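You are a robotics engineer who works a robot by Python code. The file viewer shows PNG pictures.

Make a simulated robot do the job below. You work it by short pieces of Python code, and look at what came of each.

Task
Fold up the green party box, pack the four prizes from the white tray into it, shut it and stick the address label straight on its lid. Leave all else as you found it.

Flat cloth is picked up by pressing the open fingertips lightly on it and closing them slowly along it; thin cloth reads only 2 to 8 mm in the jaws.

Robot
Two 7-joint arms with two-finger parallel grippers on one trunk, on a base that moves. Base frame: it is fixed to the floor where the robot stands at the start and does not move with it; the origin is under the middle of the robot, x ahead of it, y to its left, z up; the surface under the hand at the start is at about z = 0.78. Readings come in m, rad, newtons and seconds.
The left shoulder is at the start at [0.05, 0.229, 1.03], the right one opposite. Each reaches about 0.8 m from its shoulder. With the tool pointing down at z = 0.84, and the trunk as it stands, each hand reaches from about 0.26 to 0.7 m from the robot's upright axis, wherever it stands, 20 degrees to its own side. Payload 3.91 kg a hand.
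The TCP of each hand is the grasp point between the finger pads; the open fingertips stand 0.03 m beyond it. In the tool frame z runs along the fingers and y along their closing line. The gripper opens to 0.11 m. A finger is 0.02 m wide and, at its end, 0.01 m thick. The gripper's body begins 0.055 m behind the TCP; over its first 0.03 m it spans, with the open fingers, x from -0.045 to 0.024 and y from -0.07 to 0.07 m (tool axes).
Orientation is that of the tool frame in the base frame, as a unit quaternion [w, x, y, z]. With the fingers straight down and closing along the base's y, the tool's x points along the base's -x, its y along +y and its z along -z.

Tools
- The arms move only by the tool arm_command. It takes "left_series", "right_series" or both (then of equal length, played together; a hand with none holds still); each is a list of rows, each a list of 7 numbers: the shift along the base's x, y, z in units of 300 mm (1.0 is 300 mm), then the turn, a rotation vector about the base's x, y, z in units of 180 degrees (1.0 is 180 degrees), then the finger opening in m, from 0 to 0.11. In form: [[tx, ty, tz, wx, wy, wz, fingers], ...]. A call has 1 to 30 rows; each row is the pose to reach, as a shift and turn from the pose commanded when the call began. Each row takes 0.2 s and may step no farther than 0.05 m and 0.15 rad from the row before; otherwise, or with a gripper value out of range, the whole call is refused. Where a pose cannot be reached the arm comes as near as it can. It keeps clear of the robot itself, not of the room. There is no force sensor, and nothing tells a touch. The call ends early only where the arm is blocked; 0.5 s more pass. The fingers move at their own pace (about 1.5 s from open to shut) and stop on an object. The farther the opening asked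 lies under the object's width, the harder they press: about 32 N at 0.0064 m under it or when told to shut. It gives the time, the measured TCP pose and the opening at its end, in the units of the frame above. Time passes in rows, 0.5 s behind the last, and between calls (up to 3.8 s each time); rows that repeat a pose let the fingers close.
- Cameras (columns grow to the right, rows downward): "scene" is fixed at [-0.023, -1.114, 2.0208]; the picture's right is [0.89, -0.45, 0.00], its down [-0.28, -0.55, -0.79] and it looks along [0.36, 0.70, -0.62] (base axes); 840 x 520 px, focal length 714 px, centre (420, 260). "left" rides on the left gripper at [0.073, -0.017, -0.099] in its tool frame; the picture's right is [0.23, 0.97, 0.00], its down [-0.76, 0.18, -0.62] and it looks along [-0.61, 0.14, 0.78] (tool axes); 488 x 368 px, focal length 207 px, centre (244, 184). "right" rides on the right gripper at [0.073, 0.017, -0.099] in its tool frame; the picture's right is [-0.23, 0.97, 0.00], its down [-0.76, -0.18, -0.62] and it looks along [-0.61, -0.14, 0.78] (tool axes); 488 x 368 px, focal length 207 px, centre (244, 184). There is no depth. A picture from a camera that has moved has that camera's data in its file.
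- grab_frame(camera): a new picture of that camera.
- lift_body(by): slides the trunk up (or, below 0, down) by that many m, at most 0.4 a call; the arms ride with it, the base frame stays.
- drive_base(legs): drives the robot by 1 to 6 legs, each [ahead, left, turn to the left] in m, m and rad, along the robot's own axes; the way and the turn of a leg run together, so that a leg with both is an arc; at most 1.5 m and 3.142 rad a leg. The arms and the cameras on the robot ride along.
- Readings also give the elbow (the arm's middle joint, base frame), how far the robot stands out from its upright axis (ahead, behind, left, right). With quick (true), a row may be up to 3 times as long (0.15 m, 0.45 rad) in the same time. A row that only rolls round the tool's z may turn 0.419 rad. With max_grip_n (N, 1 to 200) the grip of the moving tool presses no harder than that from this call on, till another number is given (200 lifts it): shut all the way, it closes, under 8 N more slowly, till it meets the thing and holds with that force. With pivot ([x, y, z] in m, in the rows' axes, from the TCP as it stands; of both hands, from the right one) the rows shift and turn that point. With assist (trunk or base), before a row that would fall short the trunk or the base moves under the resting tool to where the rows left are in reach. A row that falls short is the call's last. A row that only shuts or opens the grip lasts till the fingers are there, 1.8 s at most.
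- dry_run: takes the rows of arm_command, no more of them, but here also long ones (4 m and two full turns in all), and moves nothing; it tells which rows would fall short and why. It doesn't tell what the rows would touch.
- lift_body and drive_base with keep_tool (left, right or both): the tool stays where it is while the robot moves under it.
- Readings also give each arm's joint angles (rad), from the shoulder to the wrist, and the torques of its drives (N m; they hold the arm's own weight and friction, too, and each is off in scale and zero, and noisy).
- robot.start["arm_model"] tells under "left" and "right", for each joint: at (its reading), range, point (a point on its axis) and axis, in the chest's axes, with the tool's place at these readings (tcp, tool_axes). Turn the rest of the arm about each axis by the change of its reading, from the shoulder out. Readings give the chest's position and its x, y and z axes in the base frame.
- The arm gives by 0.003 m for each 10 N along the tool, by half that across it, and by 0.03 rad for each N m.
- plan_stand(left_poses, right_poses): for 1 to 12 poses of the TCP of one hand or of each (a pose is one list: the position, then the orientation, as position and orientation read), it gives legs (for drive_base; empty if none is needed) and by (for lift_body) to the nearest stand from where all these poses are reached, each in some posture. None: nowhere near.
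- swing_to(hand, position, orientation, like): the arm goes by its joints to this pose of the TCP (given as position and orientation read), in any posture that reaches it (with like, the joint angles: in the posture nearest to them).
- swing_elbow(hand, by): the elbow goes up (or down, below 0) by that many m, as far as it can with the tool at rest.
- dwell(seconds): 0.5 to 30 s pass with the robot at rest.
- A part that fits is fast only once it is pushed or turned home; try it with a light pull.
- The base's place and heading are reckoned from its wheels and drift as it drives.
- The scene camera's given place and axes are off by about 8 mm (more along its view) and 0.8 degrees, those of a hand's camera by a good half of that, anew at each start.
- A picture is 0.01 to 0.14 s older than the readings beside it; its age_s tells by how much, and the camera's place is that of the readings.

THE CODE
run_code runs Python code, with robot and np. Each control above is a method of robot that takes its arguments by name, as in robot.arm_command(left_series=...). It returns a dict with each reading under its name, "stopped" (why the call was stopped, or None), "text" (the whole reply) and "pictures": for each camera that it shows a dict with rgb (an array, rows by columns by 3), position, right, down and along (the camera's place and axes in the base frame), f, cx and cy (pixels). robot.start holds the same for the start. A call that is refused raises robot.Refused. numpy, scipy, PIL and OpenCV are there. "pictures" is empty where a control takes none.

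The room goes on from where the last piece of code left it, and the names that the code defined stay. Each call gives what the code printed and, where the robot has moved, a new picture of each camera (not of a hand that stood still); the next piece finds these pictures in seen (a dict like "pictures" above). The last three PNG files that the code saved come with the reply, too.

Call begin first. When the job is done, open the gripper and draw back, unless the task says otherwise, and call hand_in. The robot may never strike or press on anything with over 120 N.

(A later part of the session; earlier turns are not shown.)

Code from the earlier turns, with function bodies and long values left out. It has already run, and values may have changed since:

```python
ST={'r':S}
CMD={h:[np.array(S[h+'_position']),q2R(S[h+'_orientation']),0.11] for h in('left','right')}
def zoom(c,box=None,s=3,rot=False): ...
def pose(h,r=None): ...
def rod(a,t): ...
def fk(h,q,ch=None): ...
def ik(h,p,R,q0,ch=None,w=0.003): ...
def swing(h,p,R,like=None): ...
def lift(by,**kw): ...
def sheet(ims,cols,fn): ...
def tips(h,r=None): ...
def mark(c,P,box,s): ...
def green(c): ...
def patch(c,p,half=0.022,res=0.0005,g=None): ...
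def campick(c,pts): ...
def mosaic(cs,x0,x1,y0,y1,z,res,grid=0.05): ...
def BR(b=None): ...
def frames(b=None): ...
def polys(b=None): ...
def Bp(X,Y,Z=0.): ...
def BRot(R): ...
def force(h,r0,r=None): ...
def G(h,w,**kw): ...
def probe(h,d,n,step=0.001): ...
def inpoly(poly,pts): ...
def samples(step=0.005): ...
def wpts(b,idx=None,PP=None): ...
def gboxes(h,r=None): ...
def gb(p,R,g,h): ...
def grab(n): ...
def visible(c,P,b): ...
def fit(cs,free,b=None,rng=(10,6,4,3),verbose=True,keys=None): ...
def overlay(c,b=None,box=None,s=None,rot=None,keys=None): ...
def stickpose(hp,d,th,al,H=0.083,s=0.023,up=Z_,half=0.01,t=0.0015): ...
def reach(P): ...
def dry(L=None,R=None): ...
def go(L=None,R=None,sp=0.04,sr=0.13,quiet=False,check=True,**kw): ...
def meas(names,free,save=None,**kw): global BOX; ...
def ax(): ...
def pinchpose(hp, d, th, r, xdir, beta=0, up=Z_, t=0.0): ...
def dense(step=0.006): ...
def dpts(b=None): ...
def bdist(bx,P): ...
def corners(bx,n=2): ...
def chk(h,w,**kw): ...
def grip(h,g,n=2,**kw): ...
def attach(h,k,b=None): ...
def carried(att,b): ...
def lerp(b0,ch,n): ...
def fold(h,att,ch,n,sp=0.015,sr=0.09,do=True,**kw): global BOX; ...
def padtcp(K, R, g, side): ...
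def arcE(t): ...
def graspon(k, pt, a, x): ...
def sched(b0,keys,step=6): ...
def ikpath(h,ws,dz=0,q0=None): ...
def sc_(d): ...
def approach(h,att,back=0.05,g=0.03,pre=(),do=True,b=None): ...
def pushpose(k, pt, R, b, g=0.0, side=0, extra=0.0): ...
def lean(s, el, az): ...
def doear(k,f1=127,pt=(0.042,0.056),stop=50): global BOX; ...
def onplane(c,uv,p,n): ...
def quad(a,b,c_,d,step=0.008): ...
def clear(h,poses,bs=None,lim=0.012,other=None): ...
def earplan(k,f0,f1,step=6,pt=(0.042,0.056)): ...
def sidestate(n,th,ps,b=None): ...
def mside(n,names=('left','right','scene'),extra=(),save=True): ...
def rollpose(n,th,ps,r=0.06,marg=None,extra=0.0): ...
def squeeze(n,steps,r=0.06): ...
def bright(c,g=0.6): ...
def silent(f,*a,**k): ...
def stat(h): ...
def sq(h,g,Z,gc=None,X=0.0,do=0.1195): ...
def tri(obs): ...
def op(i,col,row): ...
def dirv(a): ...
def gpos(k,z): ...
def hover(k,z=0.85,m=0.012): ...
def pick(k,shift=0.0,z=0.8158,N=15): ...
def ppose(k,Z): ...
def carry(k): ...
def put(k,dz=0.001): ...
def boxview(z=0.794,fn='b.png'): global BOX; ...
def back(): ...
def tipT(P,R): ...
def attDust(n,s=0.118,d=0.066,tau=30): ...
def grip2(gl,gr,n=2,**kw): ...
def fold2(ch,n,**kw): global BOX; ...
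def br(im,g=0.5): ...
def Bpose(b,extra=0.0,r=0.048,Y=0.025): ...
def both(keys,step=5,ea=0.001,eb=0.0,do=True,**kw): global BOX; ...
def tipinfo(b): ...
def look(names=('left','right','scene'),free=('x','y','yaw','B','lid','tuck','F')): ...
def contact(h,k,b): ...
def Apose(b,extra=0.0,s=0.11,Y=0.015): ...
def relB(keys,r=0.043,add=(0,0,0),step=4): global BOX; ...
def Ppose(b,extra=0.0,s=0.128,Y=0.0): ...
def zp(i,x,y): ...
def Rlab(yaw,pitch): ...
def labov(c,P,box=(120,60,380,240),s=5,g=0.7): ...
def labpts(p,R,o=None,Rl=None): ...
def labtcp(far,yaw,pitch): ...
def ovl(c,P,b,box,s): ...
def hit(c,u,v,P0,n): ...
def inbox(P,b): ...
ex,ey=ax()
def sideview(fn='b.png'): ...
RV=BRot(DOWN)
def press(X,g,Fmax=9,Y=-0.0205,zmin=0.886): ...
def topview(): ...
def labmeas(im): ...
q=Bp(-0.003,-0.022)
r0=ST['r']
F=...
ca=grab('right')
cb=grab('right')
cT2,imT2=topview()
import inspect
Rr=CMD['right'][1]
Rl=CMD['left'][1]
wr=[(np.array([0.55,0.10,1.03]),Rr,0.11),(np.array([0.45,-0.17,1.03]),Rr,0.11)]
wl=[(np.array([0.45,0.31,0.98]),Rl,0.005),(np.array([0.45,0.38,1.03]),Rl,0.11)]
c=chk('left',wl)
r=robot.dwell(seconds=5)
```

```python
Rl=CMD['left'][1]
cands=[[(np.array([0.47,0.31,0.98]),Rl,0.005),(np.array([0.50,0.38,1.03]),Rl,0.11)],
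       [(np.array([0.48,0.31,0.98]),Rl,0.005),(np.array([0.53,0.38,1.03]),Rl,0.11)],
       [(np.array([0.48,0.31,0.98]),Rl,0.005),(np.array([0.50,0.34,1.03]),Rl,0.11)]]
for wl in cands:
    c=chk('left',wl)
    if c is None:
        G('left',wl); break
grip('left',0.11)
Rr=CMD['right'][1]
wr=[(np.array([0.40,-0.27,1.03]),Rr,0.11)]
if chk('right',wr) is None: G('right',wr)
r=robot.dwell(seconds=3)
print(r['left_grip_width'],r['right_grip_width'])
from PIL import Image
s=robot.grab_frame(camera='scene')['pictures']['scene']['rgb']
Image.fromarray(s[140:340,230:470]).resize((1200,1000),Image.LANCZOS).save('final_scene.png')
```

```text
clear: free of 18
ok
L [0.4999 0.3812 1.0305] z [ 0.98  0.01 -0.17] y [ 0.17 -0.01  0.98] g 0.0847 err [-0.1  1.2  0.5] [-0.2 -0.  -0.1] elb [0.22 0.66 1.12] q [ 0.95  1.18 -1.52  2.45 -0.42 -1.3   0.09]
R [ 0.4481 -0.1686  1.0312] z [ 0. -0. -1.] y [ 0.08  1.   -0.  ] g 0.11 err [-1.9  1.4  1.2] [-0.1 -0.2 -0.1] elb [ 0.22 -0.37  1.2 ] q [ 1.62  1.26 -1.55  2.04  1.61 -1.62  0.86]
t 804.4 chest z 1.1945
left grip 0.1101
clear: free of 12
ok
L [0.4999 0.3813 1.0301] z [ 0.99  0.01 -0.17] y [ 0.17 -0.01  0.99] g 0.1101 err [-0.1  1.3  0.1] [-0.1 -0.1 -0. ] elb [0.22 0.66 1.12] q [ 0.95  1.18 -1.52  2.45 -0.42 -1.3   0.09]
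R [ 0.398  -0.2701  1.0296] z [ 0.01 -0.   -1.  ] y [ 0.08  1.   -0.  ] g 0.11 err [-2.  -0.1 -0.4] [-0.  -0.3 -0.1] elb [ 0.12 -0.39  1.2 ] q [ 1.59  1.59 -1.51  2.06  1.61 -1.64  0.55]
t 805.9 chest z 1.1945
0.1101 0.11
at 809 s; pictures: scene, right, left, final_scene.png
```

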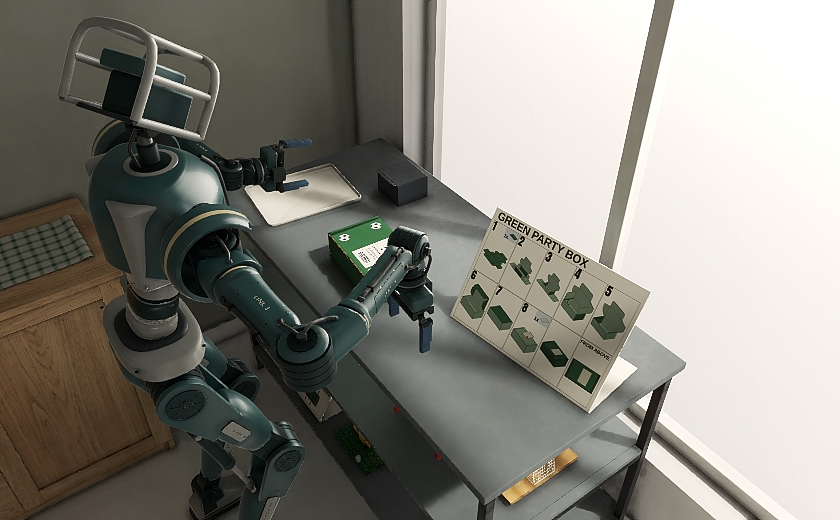

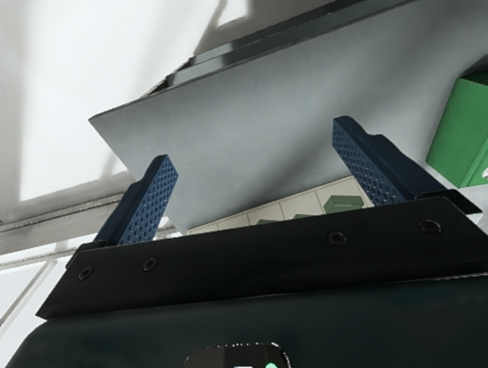

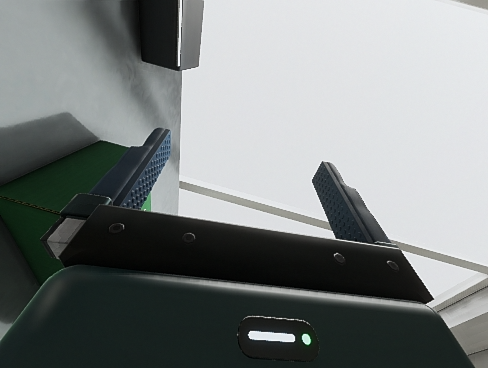

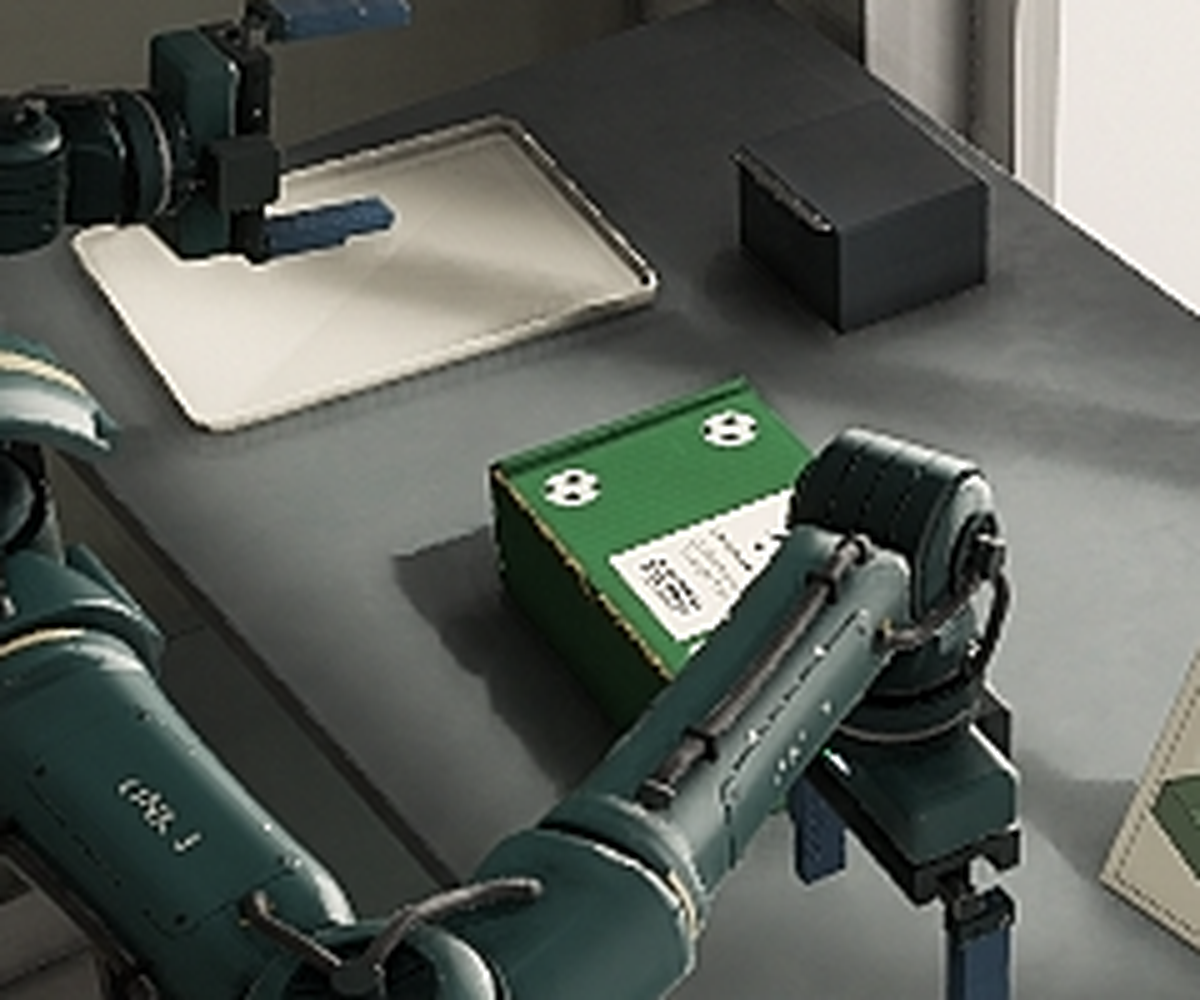

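```python
Rr=CMD['right'][1]
wr=[(np.array([0.36,-0.37,1.00]),Rr,0.11)]
if chk('right',wr) is None: G('right',wr)
robot.dwell(seconds=2)
s=robot.grab_frame(camera='scene')['pictures']['scene']['rgb']
s0=robot.start['pictures']['scene']['rgb']
both=np.concatenate([s0[120:440,220:700],s[120:440,220:700]],1)
Image.fromarray(both).resize((1920,640),Image.LANCZOS).save('cmp.png')
Image.fromarray(s[200:320,310:440]).resize((1040,960),Image.LANCZOS).save('final_scene.png')
```

```text
clear: free of 12
ok
L [0.4998 0.3813 1.0302] z [ 0.99  0.01 -0.17] y [ 0.17 -0.01  0.99] g 0.1101 err [-0.2  1.3  0.2] [-0.1 -0.1 -0. ] elb [0.22 0.66 1.12] q [ 0.95  1.18 -1.52  2.45 -0.42 -1.3   0.09]
R [ 0.3608 -0.3692  1.    ] z [ 0.01 -0.   -1.  ] y [ 0.08  1.   -0.  ] g 0.11 err [0.8 0.8 0. ] [-0.  -0.3  0. ] elb [ 0.06 -0.38  1.2 ] q [ 1.51  1.79 -1.54  1.91  1.57 -1.53  0.19]
t 809.9 chest z 1.1945
at 812 s; pictures: scene, right, cmp.png, final_scene.png
```

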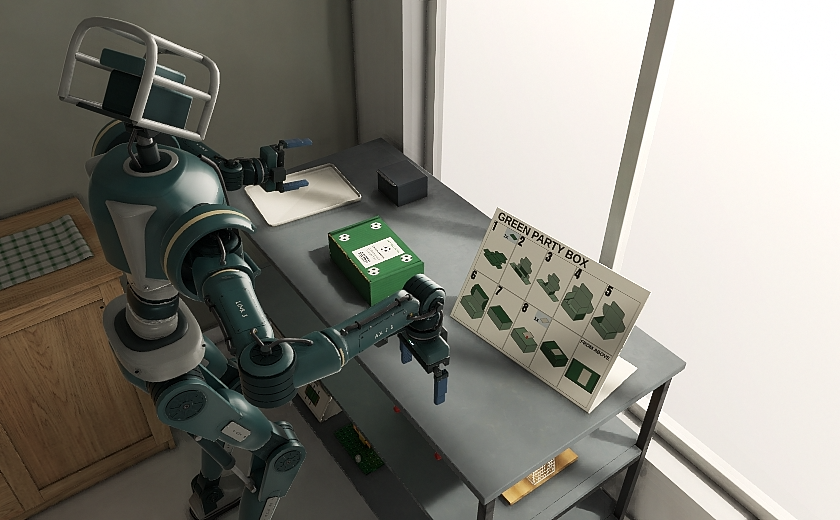

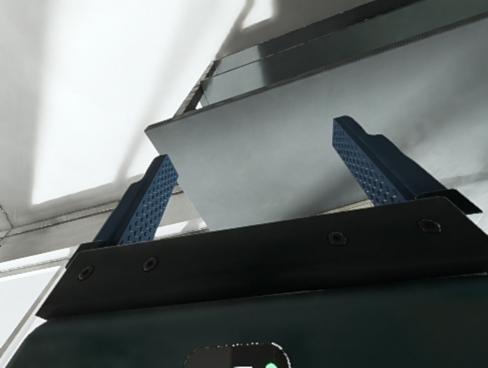

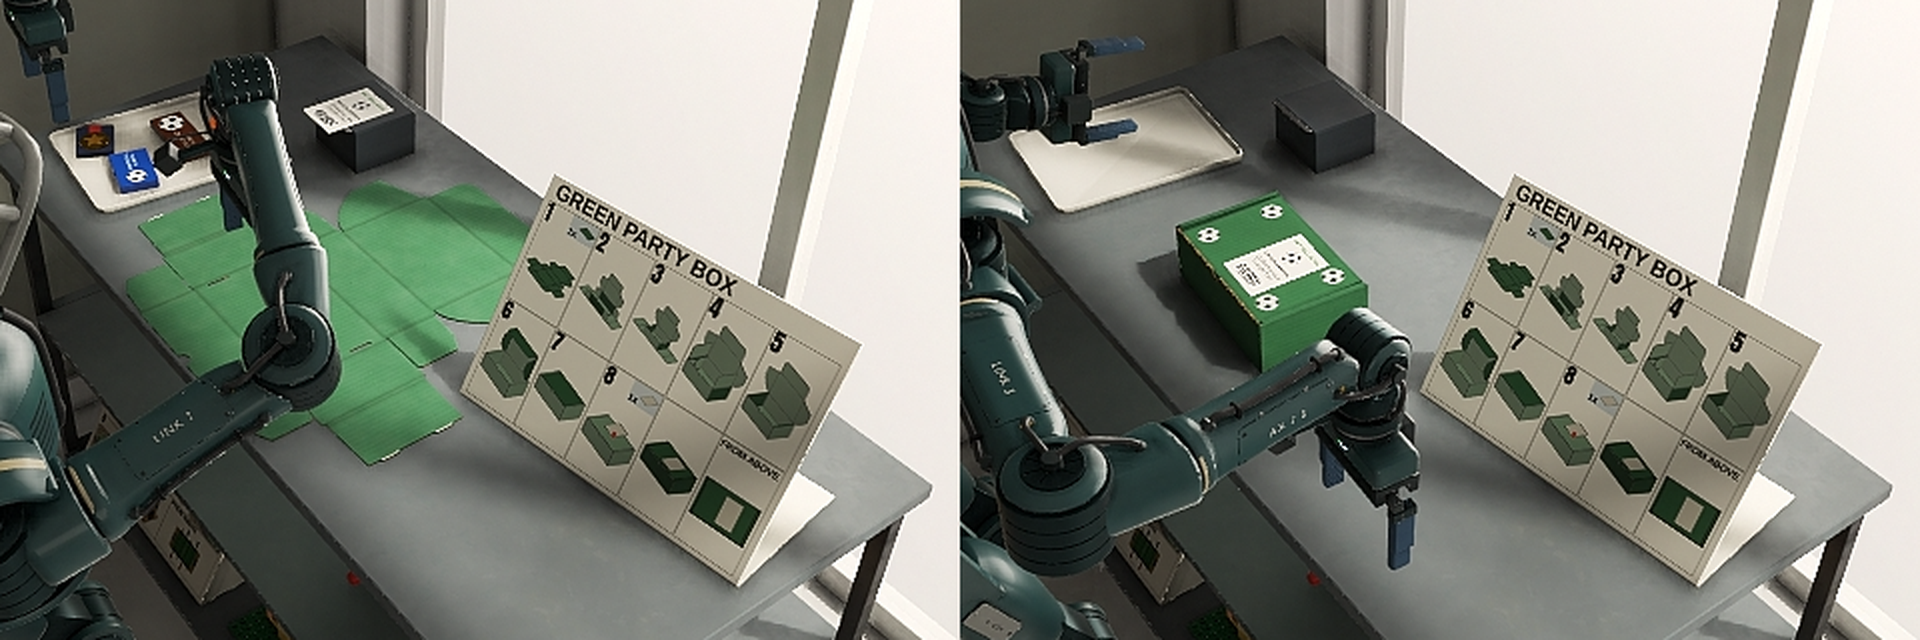

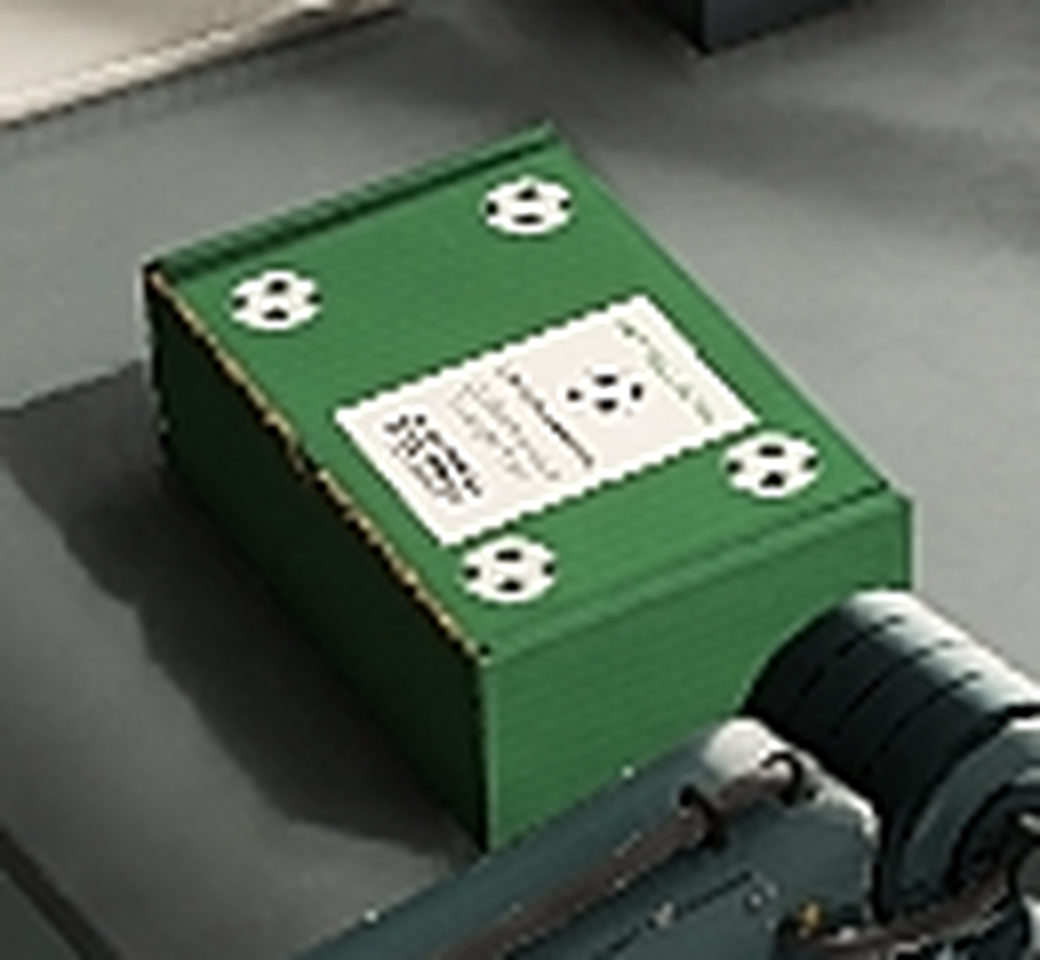

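Request:
hand_in()

```text
Handed in.
```

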